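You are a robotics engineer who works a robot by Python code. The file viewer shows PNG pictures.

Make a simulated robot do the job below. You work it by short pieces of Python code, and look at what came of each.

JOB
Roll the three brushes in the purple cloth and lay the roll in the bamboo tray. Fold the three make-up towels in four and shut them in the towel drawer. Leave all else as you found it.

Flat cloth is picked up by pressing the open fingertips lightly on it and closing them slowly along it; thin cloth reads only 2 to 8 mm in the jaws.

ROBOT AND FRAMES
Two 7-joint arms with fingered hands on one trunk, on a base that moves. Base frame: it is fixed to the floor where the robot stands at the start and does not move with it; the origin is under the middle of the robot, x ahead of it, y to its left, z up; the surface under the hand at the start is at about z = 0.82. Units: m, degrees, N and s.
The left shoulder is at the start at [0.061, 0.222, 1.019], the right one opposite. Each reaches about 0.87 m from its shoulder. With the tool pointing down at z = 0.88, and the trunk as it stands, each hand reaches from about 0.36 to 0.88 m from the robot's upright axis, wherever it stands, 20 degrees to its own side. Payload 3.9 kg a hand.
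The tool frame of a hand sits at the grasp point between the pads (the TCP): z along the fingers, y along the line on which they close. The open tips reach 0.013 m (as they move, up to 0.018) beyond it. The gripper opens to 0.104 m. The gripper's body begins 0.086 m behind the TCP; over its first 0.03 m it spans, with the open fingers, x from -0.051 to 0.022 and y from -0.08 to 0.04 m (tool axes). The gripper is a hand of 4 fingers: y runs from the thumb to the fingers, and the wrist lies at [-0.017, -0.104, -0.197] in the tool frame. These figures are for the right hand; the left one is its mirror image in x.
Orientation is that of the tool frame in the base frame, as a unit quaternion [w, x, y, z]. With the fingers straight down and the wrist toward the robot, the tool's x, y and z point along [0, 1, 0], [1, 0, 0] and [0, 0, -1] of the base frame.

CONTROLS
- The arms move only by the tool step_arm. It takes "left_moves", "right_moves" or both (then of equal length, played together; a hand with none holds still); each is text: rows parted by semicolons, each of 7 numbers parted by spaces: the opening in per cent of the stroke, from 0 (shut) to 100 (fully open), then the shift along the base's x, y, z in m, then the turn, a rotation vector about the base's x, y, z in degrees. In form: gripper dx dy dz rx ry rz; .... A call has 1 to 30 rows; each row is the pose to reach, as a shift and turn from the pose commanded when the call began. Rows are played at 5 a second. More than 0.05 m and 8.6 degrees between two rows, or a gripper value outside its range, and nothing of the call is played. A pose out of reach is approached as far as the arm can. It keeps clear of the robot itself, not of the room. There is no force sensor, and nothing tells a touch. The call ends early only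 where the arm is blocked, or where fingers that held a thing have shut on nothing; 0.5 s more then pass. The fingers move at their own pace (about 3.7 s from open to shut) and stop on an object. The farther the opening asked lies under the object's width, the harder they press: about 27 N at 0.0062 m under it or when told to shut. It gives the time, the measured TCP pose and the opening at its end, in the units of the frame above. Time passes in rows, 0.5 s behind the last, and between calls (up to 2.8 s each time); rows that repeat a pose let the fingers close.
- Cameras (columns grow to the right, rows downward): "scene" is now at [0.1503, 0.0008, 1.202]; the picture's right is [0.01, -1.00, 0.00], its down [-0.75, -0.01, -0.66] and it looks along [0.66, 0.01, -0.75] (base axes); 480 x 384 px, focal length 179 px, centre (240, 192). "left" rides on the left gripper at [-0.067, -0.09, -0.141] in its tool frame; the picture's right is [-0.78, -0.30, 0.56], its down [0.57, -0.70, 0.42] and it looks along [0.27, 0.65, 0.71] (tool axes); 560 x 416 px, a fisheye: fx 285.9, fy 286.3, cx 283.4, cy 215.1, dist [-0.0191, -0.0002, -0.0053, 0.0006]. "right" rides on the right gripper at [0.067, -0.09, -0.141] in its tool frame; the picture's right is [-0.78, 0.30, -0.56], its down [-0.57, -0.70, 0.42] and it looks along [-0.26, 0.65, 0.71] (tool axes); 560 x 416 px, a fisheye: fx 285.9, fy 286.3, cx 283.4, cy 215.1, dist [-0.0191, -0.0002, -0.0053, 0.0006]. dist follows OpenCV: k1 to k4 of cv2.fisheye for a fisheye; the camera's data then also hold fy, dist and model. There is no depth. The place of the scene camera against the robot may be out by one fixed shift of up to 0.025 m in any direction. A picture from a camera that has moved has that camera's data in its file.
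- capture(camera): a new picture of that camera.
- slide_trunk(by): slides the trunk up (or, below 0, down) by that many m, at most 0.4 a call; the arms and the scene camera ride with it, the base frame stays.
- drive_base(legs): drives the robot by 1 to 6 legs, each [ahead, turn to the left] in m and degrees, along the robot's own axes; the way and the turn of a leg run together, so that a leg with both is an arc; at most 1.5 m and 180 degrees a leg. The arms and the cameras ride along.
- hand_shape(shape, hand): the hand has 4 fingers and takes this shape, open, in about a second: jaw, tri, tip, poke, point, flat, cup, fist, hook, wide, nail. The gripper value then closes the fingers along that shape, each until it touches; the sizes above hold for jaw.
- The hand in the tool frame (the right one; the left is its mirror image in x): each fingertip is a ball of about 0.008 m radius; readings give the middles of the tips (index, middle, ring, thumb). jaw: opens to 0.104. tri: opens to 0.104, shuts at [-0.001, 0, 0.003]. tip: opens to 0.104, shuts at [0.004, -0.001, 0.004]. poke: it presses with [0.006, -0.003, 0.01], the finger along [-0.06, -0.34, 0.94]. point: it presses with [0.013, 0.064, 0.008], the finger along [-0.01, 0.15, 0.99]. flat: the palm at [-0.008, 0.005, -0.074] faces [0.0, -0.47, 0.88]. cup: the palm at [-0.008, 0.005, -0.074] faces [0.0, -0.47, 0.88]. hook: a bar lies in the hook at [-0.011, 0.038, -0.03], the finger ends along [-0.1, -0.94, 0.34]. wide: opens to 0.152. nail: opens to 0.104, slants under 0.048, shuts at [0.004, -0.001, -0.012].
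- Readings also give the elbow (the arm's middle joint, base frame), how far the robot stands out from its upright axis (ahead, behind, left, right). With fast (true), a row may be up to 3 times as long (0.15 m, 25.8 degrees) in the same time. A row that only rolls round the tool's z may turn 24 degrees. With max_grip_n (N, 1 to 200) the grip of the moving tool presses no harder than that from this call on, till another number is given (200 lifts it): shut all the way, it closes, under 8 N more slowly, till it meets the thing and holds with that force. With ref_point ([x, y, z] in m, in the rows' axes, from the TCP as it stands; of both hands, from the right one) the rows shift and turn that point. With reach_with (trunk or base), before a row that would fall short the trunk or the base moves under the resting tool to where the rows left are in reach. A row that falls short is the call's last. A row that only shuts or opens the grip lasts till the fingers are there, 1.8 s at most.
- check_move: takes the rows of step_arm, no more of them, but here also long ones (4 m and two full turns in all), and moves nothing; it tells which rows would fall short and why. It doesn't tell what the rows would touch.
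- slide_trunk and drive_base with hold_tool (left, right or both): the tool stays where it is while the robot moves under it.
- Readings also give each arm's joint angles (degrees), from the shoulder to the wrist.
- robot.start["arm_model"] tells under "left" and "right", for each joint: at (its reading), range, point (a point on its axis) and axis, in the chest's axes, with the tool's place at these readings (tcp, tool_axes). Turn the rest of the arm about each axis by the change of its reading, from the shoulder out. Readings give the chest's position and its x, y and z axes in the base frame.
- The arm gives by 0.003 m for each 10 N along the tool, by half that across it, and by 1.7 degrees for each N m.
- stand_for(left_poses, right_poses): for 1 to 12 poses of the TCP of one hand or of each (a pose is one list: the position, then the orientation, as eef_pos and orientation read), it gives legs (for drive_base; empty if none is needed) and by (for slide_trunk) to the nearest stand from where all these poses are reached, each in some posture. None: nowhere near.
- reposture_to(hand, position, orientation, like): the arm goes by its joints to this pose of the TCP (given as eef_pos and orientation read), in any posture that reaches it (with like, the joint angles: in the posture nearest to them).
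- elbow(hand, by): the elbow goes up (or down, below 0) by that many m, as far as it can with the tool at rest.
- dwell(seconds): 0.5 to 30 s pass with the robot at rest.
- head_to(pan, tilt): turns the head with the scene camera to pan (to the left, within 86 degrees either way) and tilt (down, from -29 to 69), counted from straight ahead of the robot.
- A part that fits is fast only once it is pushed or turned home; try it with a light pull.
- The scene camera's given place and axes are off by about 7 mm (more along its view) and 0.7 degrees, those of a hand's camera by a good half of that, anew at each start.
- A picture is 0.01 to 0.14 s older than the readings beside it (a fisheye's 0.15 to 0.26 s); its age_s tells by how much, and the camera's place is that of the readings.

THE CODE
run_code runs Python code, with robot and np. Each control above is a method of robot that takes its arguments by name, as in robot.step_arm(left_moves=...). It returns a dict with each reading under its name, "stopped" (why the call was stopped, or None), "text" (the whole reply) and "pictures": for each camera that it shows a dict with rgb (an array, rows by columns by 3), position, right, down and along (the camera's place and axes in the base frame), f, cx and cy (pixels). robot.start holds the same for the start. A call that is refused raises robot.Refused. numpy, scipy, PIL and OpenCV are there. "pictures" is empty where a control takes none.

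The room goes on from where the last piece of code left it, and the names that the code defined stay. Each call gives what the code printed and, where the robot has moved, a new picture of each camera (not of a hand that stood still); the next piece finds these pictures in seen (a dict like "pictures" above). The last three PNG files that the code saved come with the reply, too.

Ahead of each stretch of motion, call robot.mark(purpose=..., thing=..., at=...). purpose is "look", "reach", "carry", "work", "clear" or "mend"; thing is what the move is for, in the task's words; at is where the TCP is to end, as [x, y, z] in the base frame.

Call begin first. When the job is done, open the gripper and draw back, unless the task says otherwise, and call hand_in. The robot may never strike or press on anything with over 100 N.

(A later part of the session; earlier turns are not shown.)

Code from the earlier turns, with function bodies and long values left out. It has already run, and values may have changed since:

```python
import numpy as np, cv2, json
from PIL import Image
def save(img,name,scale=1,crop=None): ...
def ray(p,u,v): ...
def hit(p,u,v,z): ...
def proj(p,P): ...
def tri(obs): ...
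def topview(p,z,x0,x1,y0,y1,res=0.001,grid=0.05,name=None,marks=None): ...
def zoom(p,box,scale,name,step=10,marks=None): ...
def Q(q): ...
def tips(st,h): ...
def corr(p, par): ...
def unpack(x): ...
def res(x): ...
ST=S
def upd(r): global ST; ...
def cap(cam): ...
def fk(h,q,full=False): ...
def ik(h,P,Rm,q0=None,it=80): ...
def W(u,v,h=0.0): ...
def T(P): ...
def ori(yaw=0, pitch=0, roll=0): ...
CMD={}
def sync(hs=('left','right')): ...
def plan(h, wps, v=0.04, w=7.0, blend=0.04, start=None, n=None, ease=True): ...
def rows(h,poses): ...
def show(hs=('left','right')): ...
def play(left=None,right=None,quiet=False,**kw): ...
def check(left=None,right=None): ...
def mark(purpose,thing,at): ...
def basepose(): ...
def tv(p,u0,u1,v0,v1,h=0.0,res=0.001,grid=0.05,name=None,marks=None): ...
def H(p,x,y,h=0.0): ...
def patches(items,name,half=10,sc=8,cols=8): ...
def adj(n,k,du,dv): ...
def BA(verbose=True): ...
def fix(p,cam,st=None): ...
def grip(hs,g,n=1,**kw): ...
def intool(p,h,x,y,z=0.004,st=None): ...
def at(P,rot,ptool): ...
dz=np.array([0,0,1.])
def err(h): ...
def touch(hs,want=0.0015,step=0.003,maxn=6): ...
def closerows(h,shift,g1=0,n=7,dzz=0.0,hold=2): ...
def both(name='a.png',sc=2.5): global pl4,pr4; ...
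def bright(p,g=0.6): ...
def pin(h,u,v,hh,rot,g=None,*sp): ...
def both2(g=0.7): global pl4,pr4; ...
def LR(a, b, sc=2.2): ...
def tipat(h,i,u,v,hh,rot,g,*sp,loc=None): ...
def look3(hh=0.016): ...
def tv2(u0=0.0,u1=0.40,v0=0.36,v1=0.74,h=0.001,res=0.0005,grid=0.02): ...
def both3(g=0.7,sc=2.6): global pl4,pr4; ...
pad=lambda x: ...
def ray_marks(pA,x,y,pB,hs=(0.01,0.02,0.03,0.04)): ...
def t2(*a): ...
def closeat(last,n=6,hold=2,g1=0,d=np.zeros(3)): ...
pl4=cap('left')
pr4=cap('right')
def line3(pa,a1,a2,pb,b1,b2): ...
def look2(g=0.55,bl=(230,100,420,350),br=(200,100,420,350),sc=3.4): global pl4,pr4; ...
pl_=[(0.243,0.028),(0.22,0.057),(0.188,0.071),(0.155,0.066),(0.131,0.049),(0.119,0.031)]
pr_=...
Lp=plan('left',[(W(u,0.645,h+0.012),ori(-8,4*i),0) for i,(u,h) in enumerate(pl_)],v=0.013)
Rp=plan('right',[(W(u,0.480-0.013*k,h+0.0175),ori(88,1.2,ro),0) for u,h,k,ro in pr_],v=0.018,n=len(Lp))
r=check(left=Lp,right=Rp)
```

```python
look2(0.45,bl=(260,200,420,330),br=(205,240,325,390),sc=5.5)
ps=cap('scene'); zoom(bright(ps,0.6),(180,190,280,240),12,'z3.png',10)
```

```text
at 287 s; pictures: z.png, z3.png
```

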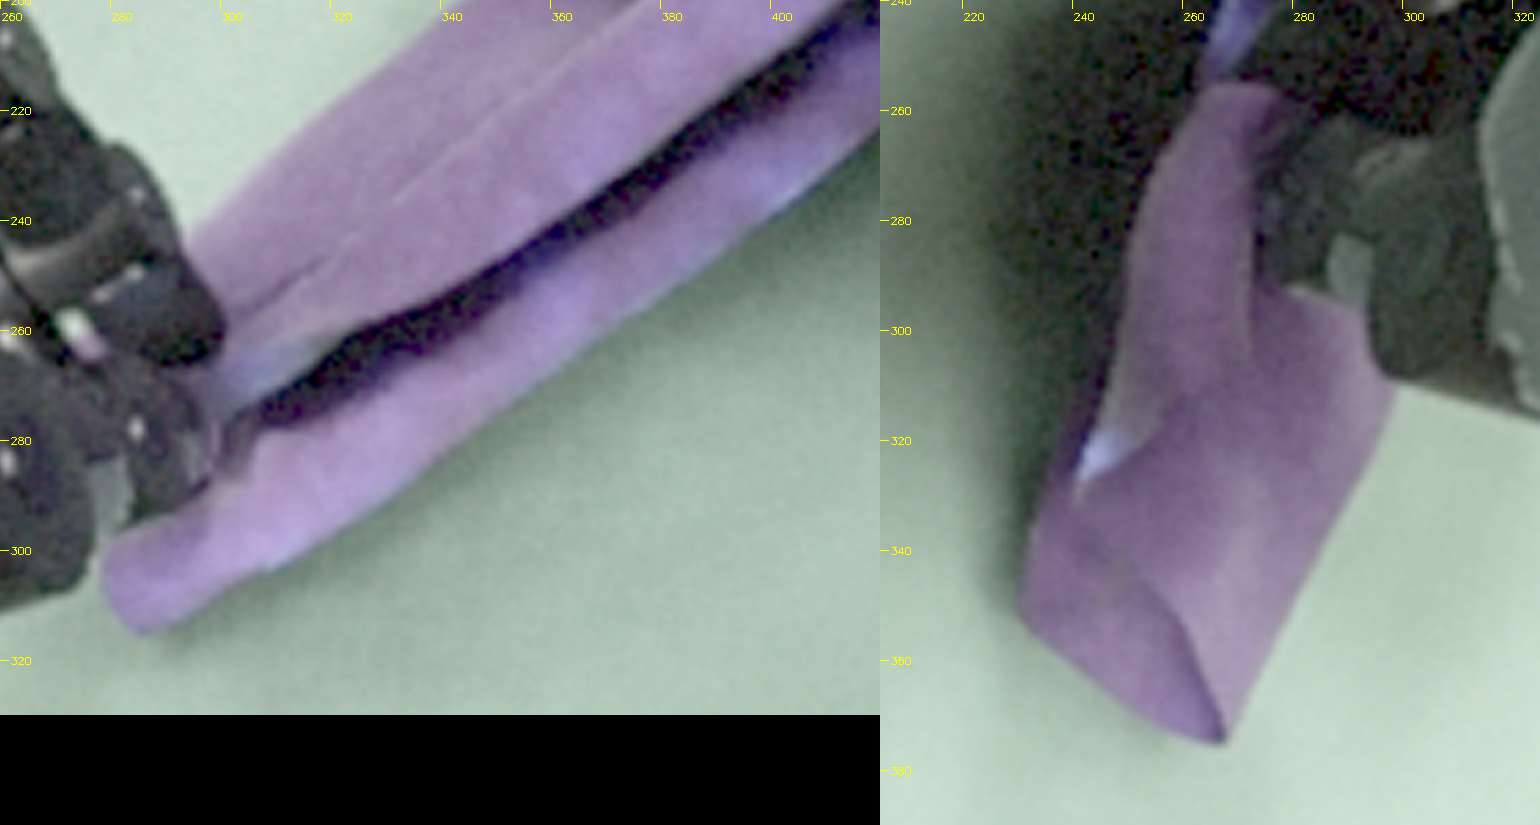

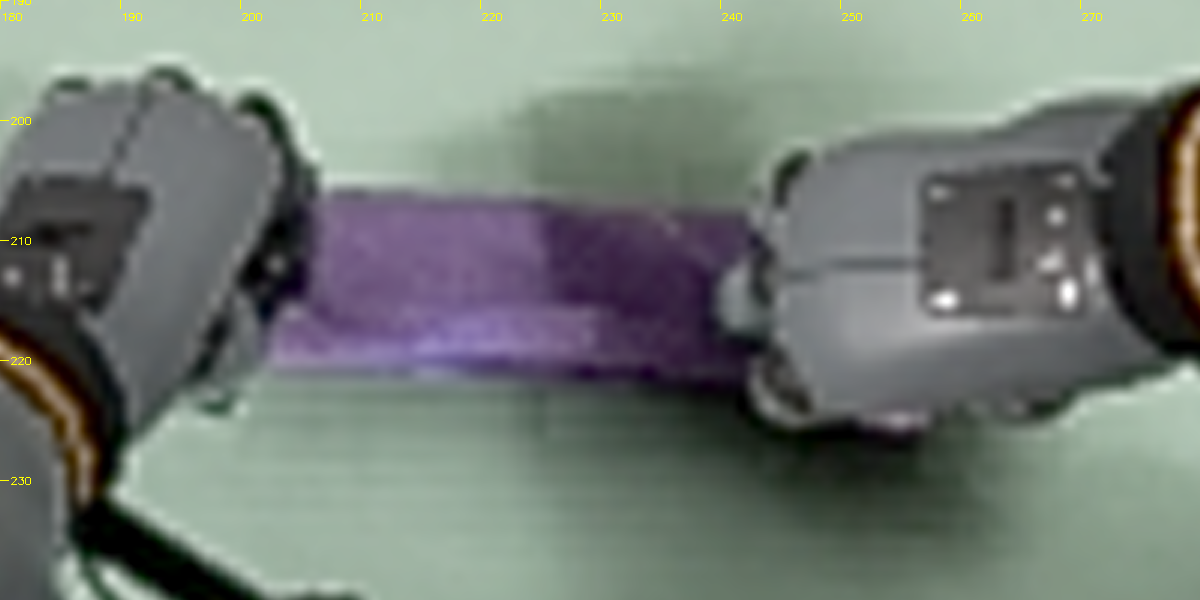

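```python
cl=T(pl4['position']); print('left cam',cl.round(3),'scene',T(ps['position']).round(3))
# features in left picture a.png (scale 2.2, offset 180,20)
def px(x,y): return 180+x/2.2,20+y/2.2
for name,pts in {'near sil':[(330,600),(450,508),(560,422),(660,315)],'crest low':[(350,512),(450,450),(550,378),(650,285)],'hem edge':[(350,465),(450,385),(550,300),(620,243)],'far sil':[(300,462),(400,375),(500,293),(580,225)]}.items():
    print(name)
    for h in (0.005,0.02,0.03,0.04): print('  ',h,[H(pl4,*px(*p),h)[:2].round(3).tolist() for p in pts])
for name,pts in {'near':[(206,220.8),(222,221.2),(236,222)],'far':[(208,205.8),(222,206.3),(238,207.5)],'hem':[(210,216),(226,215.5)]}.items():
    print(name)
    for h in (0.008,0.02,0.03,0.04): print('  ',h,[H(ps,*p,h)[:2].round(3).tolist() for p in pts])
```

```text
left cam [-0.023  0.593  0.147] scene [-0.207  0.518  0.566]
near sil
   0.005 [[0.118, 0.633], [0.116, 0.585], [0.112, 0.541], [0.115, 0.487]]
   0.02 [[0.103, 0.629], [0.102, 0.586], [0.098, 0.546], [0.1, 0.498]]
   0.03 [[0.093, 0.626], [0.092, 0.587], [0.089, 0.55], [0.09, 0.506]]
   0.04 [[0.083, 0.623], [0.082, 0.587], [0.079, 0.554], [0.081, 0.513]]
crest low
   0.005 [[0.146, 0.612], [0.137, 0.572], [0.131, 0.53], [0.128, 0.477]]
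   0.02 [[0.128, 0.61], [0.12, 0.574], [0.114, 0.537], [0.112, 0.489]]
   0.03 [[0.116, 0.609], [0.109, 0.576], [0.104, 0.541], [0.102, 0.497]]
   0.04 [[0.104, 0.608], [0.098, 0.577], [0.093, 0.546], [0.091, 0.505]]
hem edge
   0.005 [[0.167, 0.603], [0.165, 0.554], [0.162, 0.502], [0.158, 0.462]]
   0.02 [[0.147, 0.602], [0.145, 0.558], [0.143, 0.511], [0.139, 0.476]]
   0.03 [[0.134, 0.601], [0.132, 0.561], [0.13, 0.518], [0.126, 0.485]]
   0.04 [[0.121, 0.6], [0.119, 0.564], [0.117, 0.524], [0.113, 0.494]]
far sil
   0.005 [[0.191, 0.618], [0.192, 0.564], [0.189, 0.509], [0.186, 0.459]]
   0.02 [[0.168, 0.616], [0.17, 0.567], [0.167, 0.518], [0.164, 0.473]]
   0.03 [[0.153, 0.614], [0.154, 0.569], [0.152, 0.524], [0.149, 0.482]]
   0.04 [[0.138, 0.612], [0.139, 0.571], [0.137, 0.53], [0.135, 0.492]]
near
   0.008 [[0.12, 0.634], [0.118, 0.577], [0.114, 0.527]]
   0.02 [[0.113, 0.631], [0.111, 0.575], [0.107, 0.527]]
   0.03 [[0.107, 0.629], [0.105, 0.574], [0.102, 0.526]]
   0.04 [[0.101, 0.627], [0.099, 0.573], [0.096, 0.526]]
far
   0.008 [[0.185, 0.633], [0.182, 0.58], [0.176, 0.52]]
   0.02 [[0.176, 0.631], [0.174, 0.579], [0.168, 0.52]]
   0.03 [[0.169, 0.629], [0.167, 0.578], [0.161, 0.52]]
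   0.04 [[0.162, 0.627], [0.16, 0.577], [0.154, 0.52]]
hem
   0.008 [[0.14, 0.621], [0.141, 0.563]]
   0.02 [[0.132, 0.619], [0.134, 0.562]]
   0.03 [[0.126, 0.617], [0.128, 0.562]]
   0.04 [[0.12, 0.616], [0.121, 0.561]]
at 287 s; pictures: none, as the robot has not moved
```

```python
mark('work','edge of the purple cloth round the brushes',W(0.06,0.58,0.03))
MID=np.array([0.011,0.040,0.004]); rk=ori(0,-18)
pL,rL,_=CMD['left']
Lp=[(pL,rL,10),(pL+0.004*dz,rL,22)]
Lp+=plan('left',[(pL+0.025*dz,ori(-6,10),38,0.012),tipat('left',1,0.152,0.595,0.056,rk,58,loc=MID),tipat('left',1,0.142,0.59,0.0375,rk,58,0.01,loc=MID)],start=Lp[-1],v=0.025)
r=check(left=Lp+[tipat('left',1,0.09,0.59,0.016,rk,58,loc=MID)])
if 'every row' in r['text']:
    play(left=Lp); both2(0.55)
```

```text
check: every row is in reach
left fingertips at the last pose, as now bent (base frame): [[0.536, 0.379, 0.845], [0.538, 0.397, 0.847], [0.538, 0.416, 0.85], [0.527, 0.388, 0.852]]
left uvh [0.1059 0.5791 0.0536] err mm [ 0.7  0.1 -0.1] deg 0.3 gap 0.0601 q [13.2, 16.3, -39.7, 119.5, 7.3, -104.7, 48.0] elbow [-0.174  0.802  0.128]
    tips [[-0.0101, 0.0379, 0.0038], [0.0109, 0.037, 0.0041], [0.0331, 0.038, 0.0008], [-0.0002, -0.0384, 0.0032]]  tip h mm [38.4 38.5 41.4 62.3]
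t 291.5 chest [-0.341  0.523  0.398] 1.2173
at 291 s; pictures: scene, left, a.png
```

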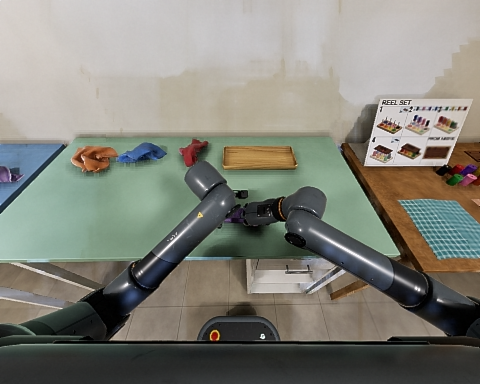

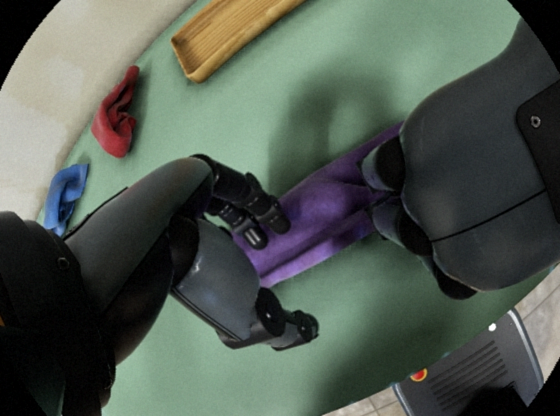

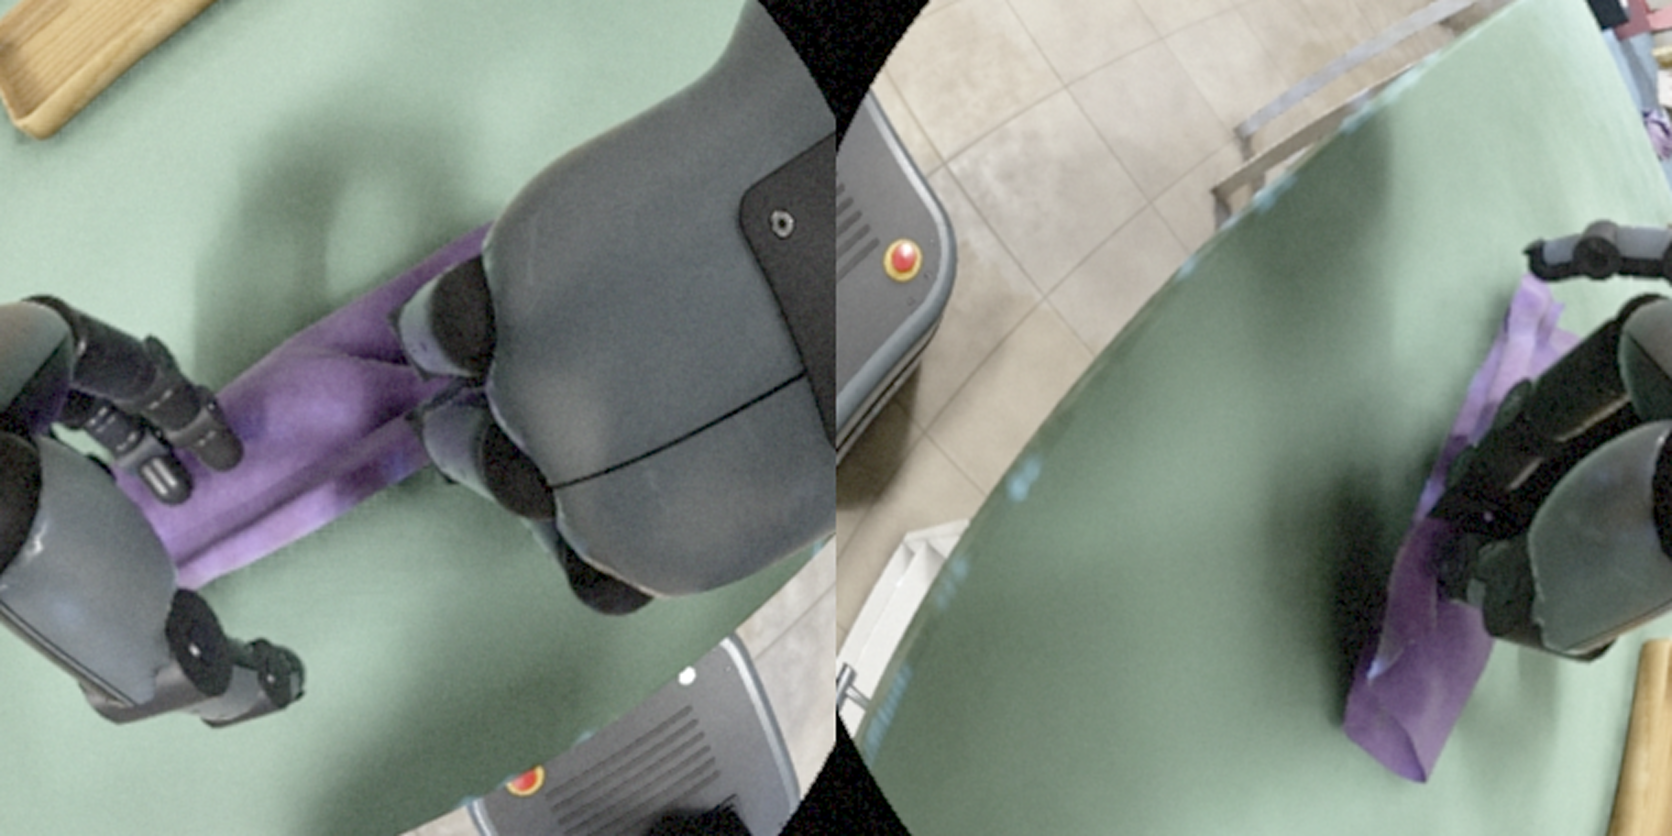

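```python
MID=np.array(ST['left_fingertips'][1])
Lp=plan('left',[tipat('left',1,u,0.585,h,rk,58,loc=MID) for u,h in [(0.137,0.0345),(0.114,0.034),(0.102,0.026),(0.097,0.0145),(0.08,0.0135)]],v=0.009)
Rp=plan('right',[(CMD['right'][0],None,0,1),(W(0.100,0.467,0.0475),None,0,0.0003),(W(0.098,0.467,0.036),ori(88,1.2,-25),0,0.005),(W(0.100,0.467,0.030),None,0,0.004)],n=len(Lp))
play(left=Lp,right=Rp); both2(0.55)
```

```text
left uvh [0.0463 0.5738 0.029 ] err mm [ 0.3 -0.3  0.2] deg 0.4 gap 0.0601 q [4.0, 18.8, -46.4, 126.2, 0.7, -102.6, 51.4] elbow [-0.224  0.816  0.12 ]
    tips [[-0.0101, 0.0379, 0.0038], [0.0109, 0.037, 0.0041], [0.0331, 0.038, 0.0008], [-0.0002, -0.0384, 0.0032]]  tip h mm [13.9 13.9 16.8 37.5]
right uvh [0.1    0.4668 0.0296] err mm [ 0.  -0.2 -0.4] deg 0.2 gap 0.0065 q [9.1, 45.8, -44.8, 130.2, 38.2, -53.7, -37.0] elbow [-0.212  0.107  0.188]
    tips [[0.0081, 0.0098, 0.0032], [-0.0105, 0.0094, 0.0023], [-0.0305, 0.0062, -0.0002], [0.0001, -0.0024, -0.0012]]  tip h mm [23.5 32.1 42.7 30.6]
t 293.7 chest [-0.341  0.523  0.398] 1.2173
at 294 s; pictures: scene, right, left, a.png
```

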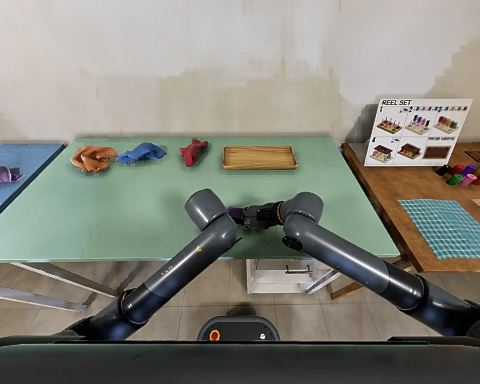

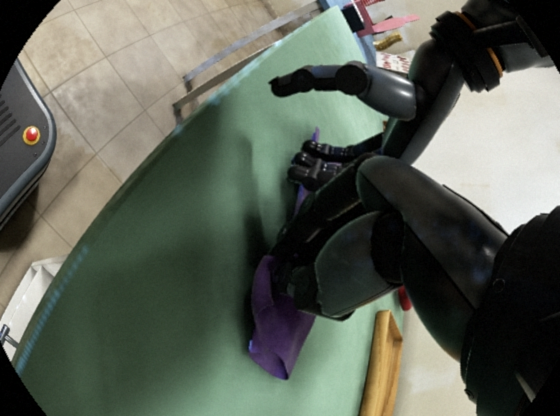

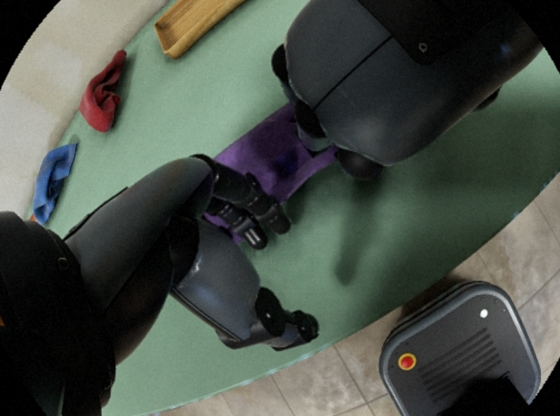

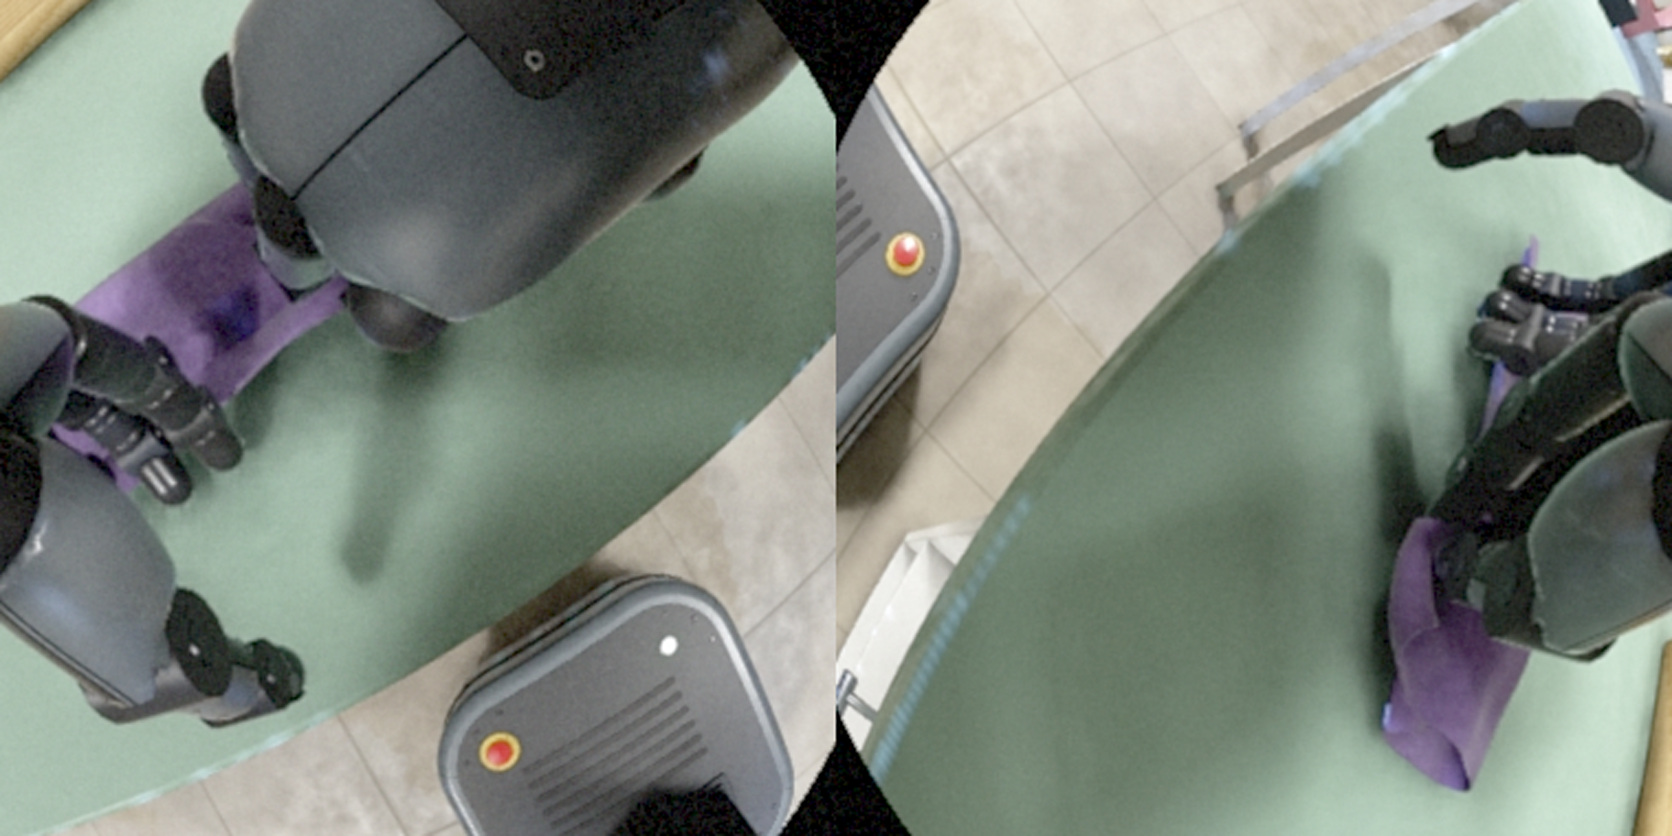

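```python
mark('clear','edge of the purple cloth',W(0.14,0.35,0.07))
pR,rR,_=CMD['right']
Rp=[(pR,rR,10),(pR,rR,20),(pR+0.002*dz,rR,28)]
Rp+=plan('right',[(pR+0.035*dz,None,30,0.015),(W(0.15,0.37,0.075),ori(70,5,0),30)],start=Rp[-1],v=0.03)
Lp=plan('left',[(W(0.05,0.58,0.06),None,62,0.02),(W(0.135,0.60,0.075),ori(-5,0),70,0.02)],n=len(Rp))
play(left=Lp,right=Rp); both2(0.55); tv2(0.04,0.27,0.39,0.69,h=0.015,res=0.0004,grid=0.02)
ps=cap('scene')
```

```text
left uvh [0.1347 0.5993 0.0752] err mm [-0.3 -0.7  0.2] deg 0.2 gap 0.0735 q [8.5, 25.0, -41.0, 126.6, -1.3, -88.4, 45.8] elbow [-0.198  0.847  0.134]
    tips [[-0.0109, 0.0435, 0.0042], [0.0106, 0.0442, 0.0034], [0.0331, 0.0437, 0.0009], [-0.0004, -0.0456, 0.0023]]  tip h mm [71.  71.8 74.2 72.9]
right uvh [0.1502 0.3695 0.0755] err mm [ 0.2 -0.5  0.5] deg 0.4 gap 0.0307 q [15.2, 52.8, -24.3, 119.7, 76.6, -64.6, -30.3] elbow [-0.183  0.08   0.229]
    tips [[0.0094, 0.0232, 0.0036], [-0.0114, 0.023, 0.0042], [-0.0305, 0.0232, 0.0007], [0.0001, -0.0246, 0.0024]]  tip h mm [74.1 73.4 76.8 70.8]
t 296.6 chest [-0.341  0.523  0.398] 1.2167
at 297 s; pictures: scene, right, left, a.png, t0.png
```

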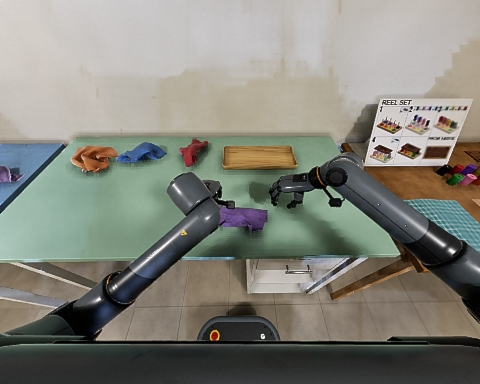

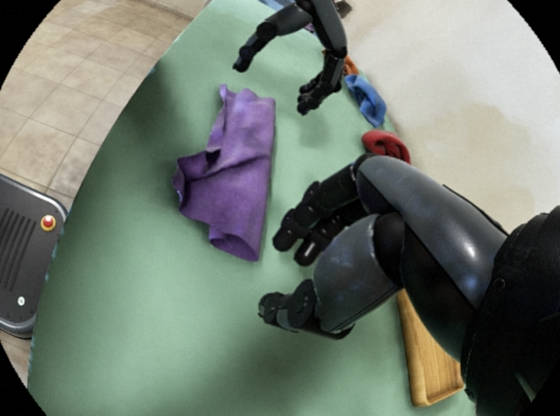

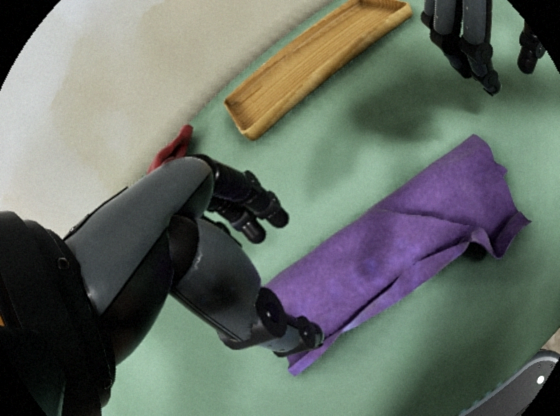

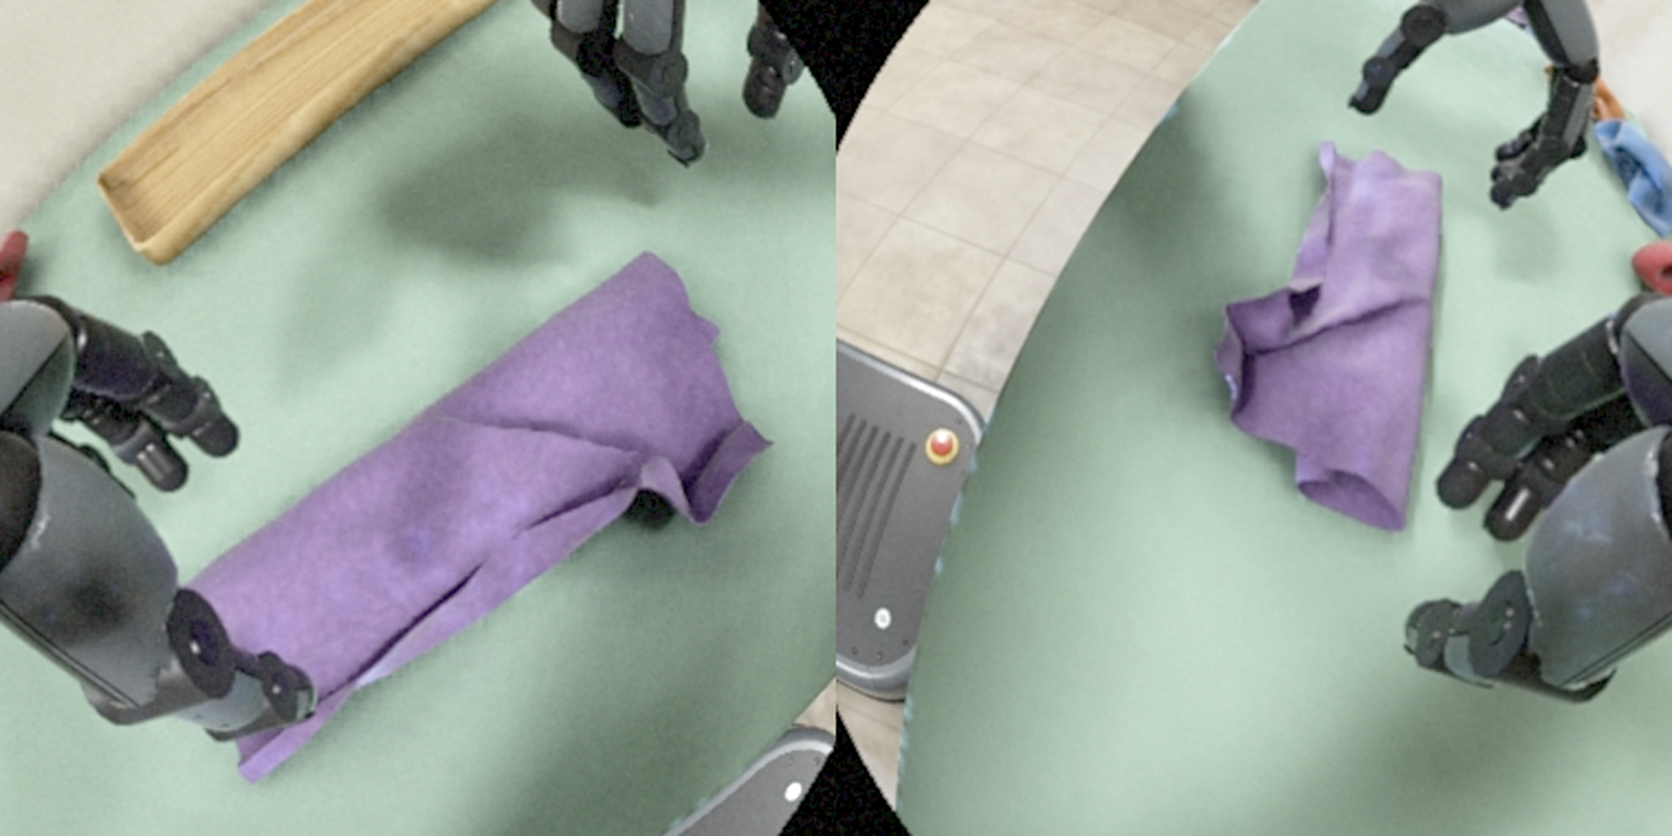

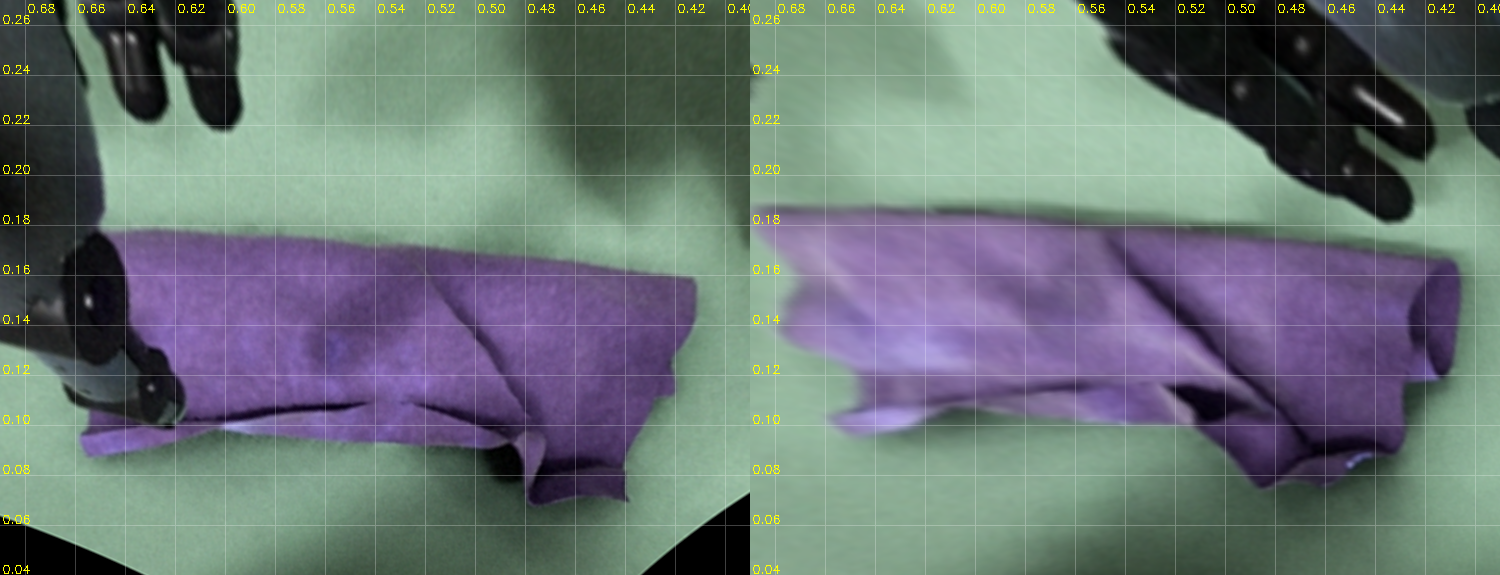

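```python
plA,prA=pl4,pr4
mark('mend','outer hem of the purple cloth',W(0.10,0.655,0.065))
Lp=plan('left',[(W(0.105,0.655,0.068),ori(-20,8),30)],v=0.03)
Rp=plan('right',[(W(0.085,0.44,0.072),ori(20,8),30)],v=0.03); n=max(len(Lp),len(Rp))
Lp=plan('left',[(W(0.105,0.655,0.068),ori(-20,8),30)],n=n); Rp=plan('right',[(W(0.085,0.44,0.072),ori(20,8),30)],n=n)
play(left=Lp,right=Rp)
look2(0.5,bl=(200,100,480,330),br=(90,90,370,320),sc=2.8); tv2(0.04,0.22,0.39,0.69,h=0.015,res=0.0004,grid=0.02)
```

```text
left uvh [0.1049 0.6551 0.0681] err mm [-0.1  0.1  0.1] deg 0.4 gap 0.0323 q [-8.0, 40.7, -32.6, 137.6, 6.1, -65.0, 32.5] elbow [-0.281  0.922  0.167]
    tips [[-0.0091, 0.0215, 0.0028], [0.0114, 0.0224, 0.0043], [0.0322, 0.0249, 0.0016], [-0.0002, -0.0236, 0.0028]]  tip h mm [68.3 67.  70.1 62. ]
right uvh [0.0848 0.4398 0.0731] err mm [-0.2 -0.2  1.1] deg 0.2 gap 0.0307 q [-4.8, 31.7, -41.9, 136.9, -2.9, -71.5, 32.7] elbow [-0.28   0.164  0.141]
    tips [[0.0094, 0.0232, 0.0036], [-0.0114, 0.023, 0.0042], [-0.0305, 0.0232, 0.0007], [0.0001, -0.0246, 0.0024]]  tip h mm [72.7 72.1 75.6 67.3]
t 298.9 chest [-0.341  0.523  0.398] 1.2167
at 299 s; pictures: scene, right, left, z.png, t0.png
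```

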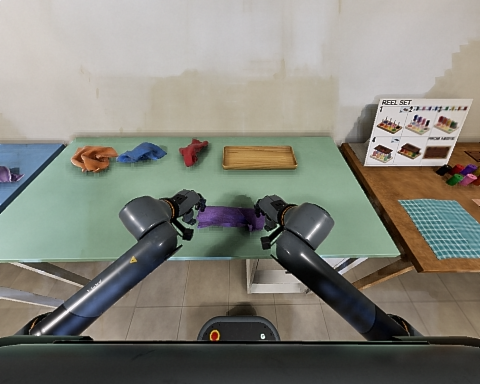

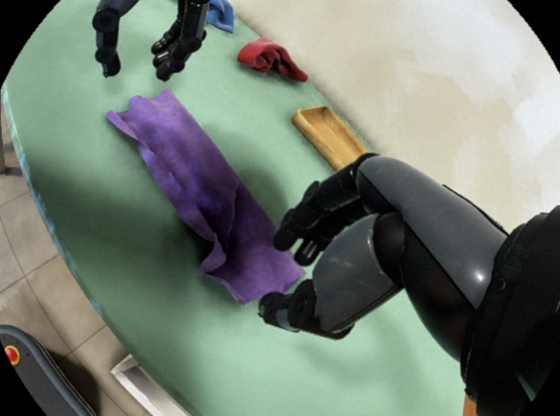

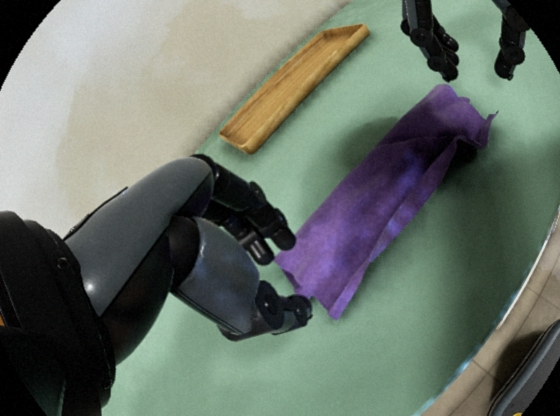

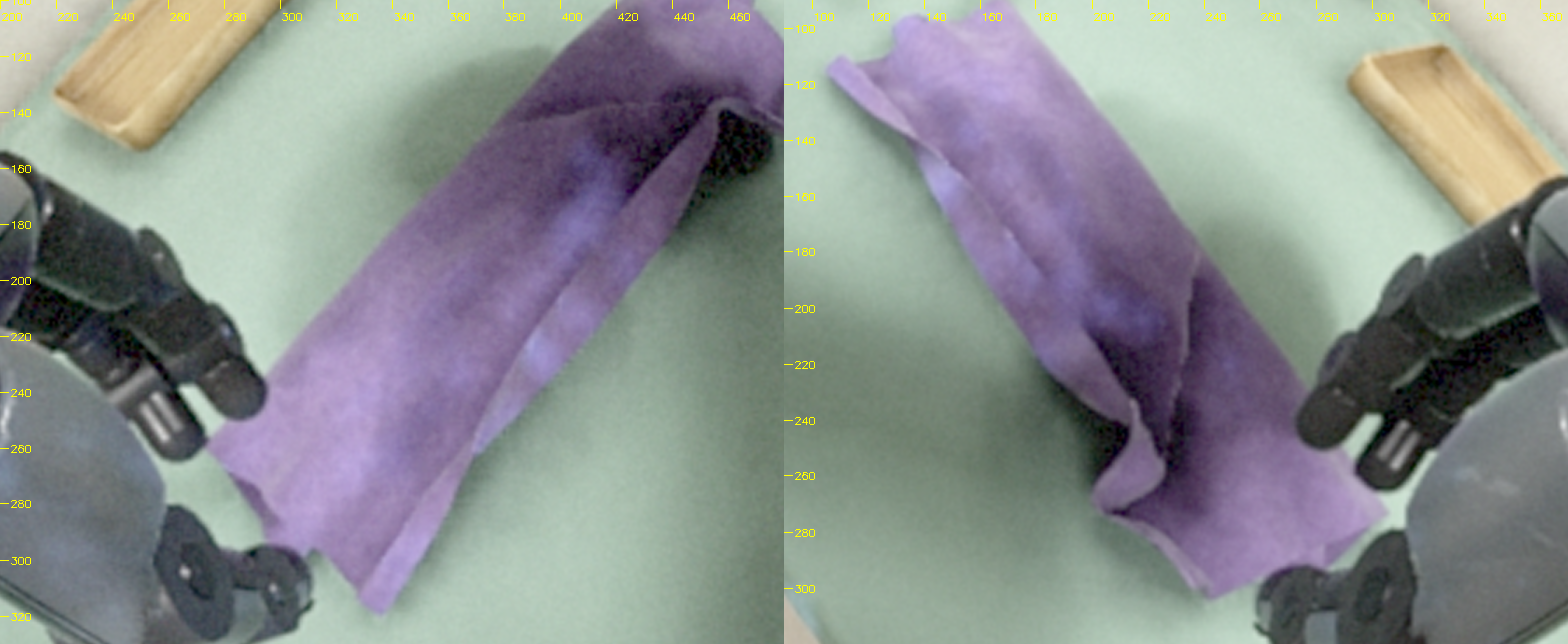

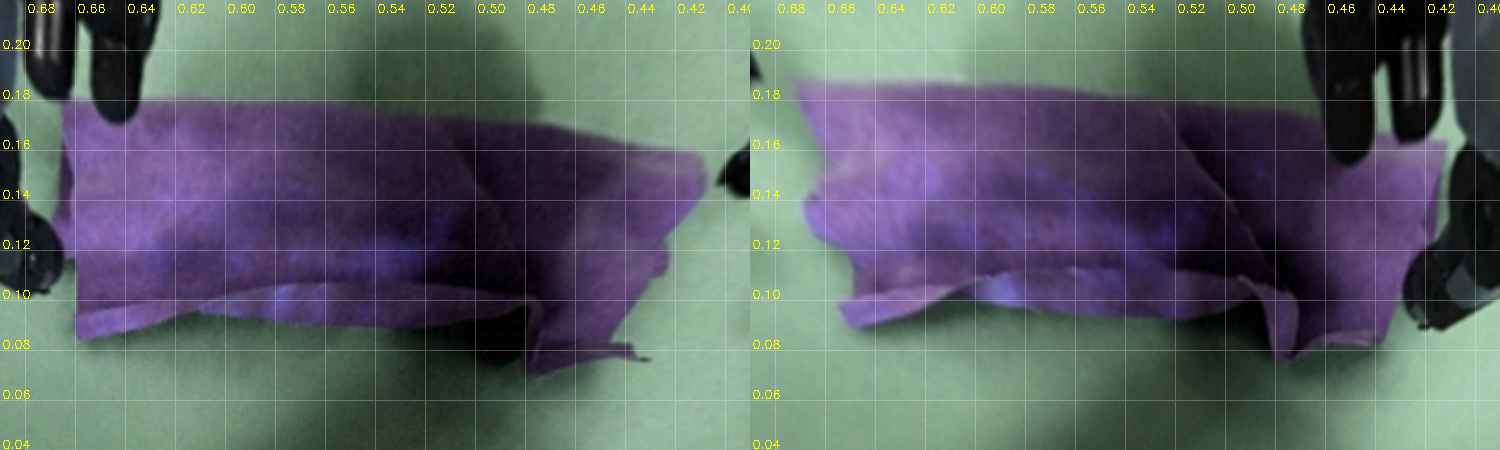

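```python
a=zoom(bright(pl4,0.5),(300,250,390,330),8,None,10); b=zoom(bright(pr4,0.5),(90,85,180,165),8,None,10)
c=zoom(bright(pl4,0.5),(430,90,520,170),8,None,10); d=zoom(bright(pr4,0.5),(180,230,270,310),8,None,10)
Image.fromarray(np.vstack([np.hstack([a,b]),np.hstack([c,d])])).save('z.png')
```

```text
at 299 s; pictures: z.png
```

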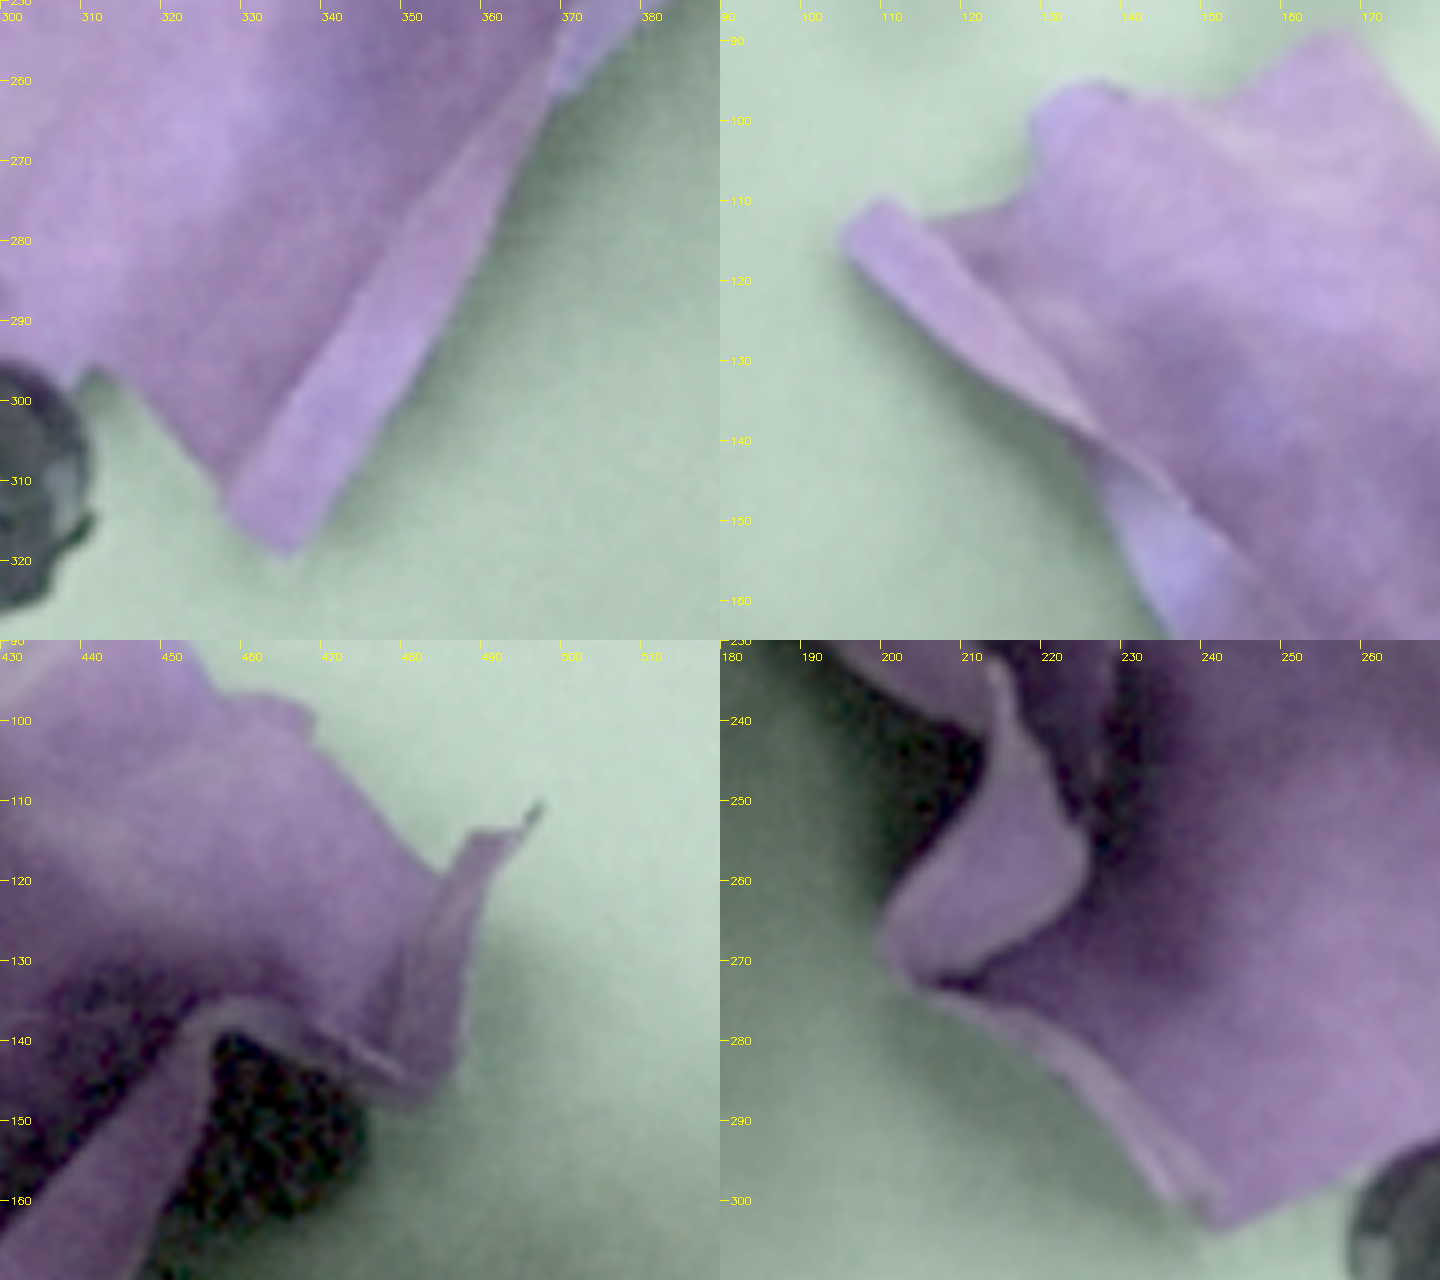

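```python
def pxA(x,y): return 180+x/2.2,20+y/2.2
def pxB(x,y): return (x-836)/2.2,20+y/2.2
print('L corner',t2((pl4,337,319),(pr4,104.5,115)),t2((pl4,337,319),(plA,*pxA(252,782))))
print('L inner',t2((pl4,327.5,313),(pr4,110,109.5)),t2((pl4,327.5,313),(plA,*pxA(238,768))))
print('L twist',t2((pl4,369,258),(pr4,146,146)),t2((pl4,369,263),(pr4,137,142)))
print('R corner',t2((pl4,498,110),(pr4,237,301)),t2((pl4,498,110),(plA,*pxA(772,443))))
print('R c2',t2((pl4,489,114),(pr4,242,302)),t2((pl4,489,114),(plA,*pxA(750,422))))
print('R low',t2((pl4,482,149),(pr4,201,269)),t2((pl4,482,149),(plA,*pxA(700,523))))
print('R tunnel',t2((pl4,458,136),(pr4,215,240)),t2((pl4,458,136),(plA,*pxA(655,458))))
```

```text
L corner (array([0.094 , 0.6601, 0.003 ]), array([[-2.1, -2.4],
       [-2.2,  1.2]])) (array([0.0898, 0.6599, 0.0054]), array([[-0.2, -0. ],
       [ 0.2,  0.1]]))
L inner (array([0.1009, 0.6617, 0.0076]), array([[-1.6, -1.9],
       [-1.7,  1. ]])) (array([0.097 , 0.6611, 0.0096]), array([[ 0.5,  0.1],
       [-0.4, -0.1]]))
L twist (array([0.1138, 0.6064, 0.0008]), array([[-3.8, -4.5],
       [-4.4,  2.5]])) (array([0.1051, 0.6105, 0.0067]), array([[-2.8, -3.1],
       [-3.1,  1.8]]))
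R corner (array([0.0702, 0.4438, 0.0296]), array([[-1.6, -1.5],
       [-2.1,  1.5]])) (array([0.0671, 0.4471, 0.0315]), array([[ 0.1, -0. ],
       [-0.1, -0. ]]))
R c2 (array([0.0831, 0.4385, 0.016 ]), array([[-0.8, -0.8],
       [-1.1,  0.8]])) (array([0.0801, 0.4417, 0.0188]), array([[ 0.4, -0.1],
       [-0.5, -0.1]]))
R low (array([0.075 , 0.4783, 0.0132]), array([[-1.9, -1.8],
       [-2.4,  1.6]])) (array([0.0707, 0.4788, 0.0139]), array([[ 2. , -0.4],
       [-2.4, -0.5]]))
R tunnel (array([0.0906, 0.4876, 0.0309]), array([[-1.5, -1.5],
       [-1.8,  1.3]])) (array([0.0971, 0.4759, 0.0163]), array([[ 1.5, -0.2],
       [-1.7, -0.3]]))
at 299 s; pictures: none, as the robot has not moved
```

```python
mark('reach','the roll',W(0.149,0.635,0.021))
rc=ori(-3.5,1)
Lp=plan('left',[(W(0.13,0.76,0.09),ori(-45,5),30),(W(0.15,0.86,0.075),ori(-75,10),30)],v=0.04)
Rp=plan('right',[(W(0.10,0.46,0.078),ori(15,6),45,0.008),(W(0.149,0.615,0.066),rc,80,0.03),(W(0.151,0.632,0.04),rc,80,0.015),(W(0.151,0.632,0.021),rc,80,0.01)])
r=check(left=Lp,right=Rp)
if 'every row' in r['text']:
    play(left=Lp,right=Rp); both2(0.55)
```

```text
check: every row is in reach
left fingertips at the last pose, as now bent (base frame): [[0.667, 0.625, 0.895], [0.687, 0.626, 0.894], [0.708, 0.627, 0.898], [0.672, 0.671, 0.887]]
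right fingertips at the last pose, as now bent (base frame): [[0.661, 0.427, 0.837], [0.657, 0.407, 0.837], [0.652, 0.388, 0.84], [0.613, 0.428, 0.837]]
left uvh [0.1498 0.86   0.075 ] err mm [-0.2 -0.   0. ] deg 0.3 gap 0.0336 q [3.4, 66.2, -4.2, 101.1, 108.9, -72.1, -66.6] elbow [-0.221  1.007  0.281]
    tips [[-0.0089, 0.0237, 0.0045], [0.011, 0.0236, 0.0043], [0.0322, 0.0249, 0.0016], [0.0001, -0.025, 0.0034]]  tip h mm [74.8 74.9 77.8 67.2]
right uvh [0.1512 0.6325 0.0213] err mm [0.2 0.5 0.3] deg 0.2 gap 0.0838 q [30.7, 4.0, -63.7, 91.8, -7.6, -89.3, 74.6] elbow [-0.111  0.318  0.153]
    tips [[0.0108, 0.0493, 0.0038], [-0.0108, 0.0494, 0.0042], [-0.0343, 0.0489, -0.0004], [-0.0008, -0.0506, 0.0026]]  tip h mm [18.2 17.8 22.3 18. ]
t 302.2 chest [-0.341  0.524  0.397] 1.2164
at 302 s; pictures: scene, right, left, a.png
```

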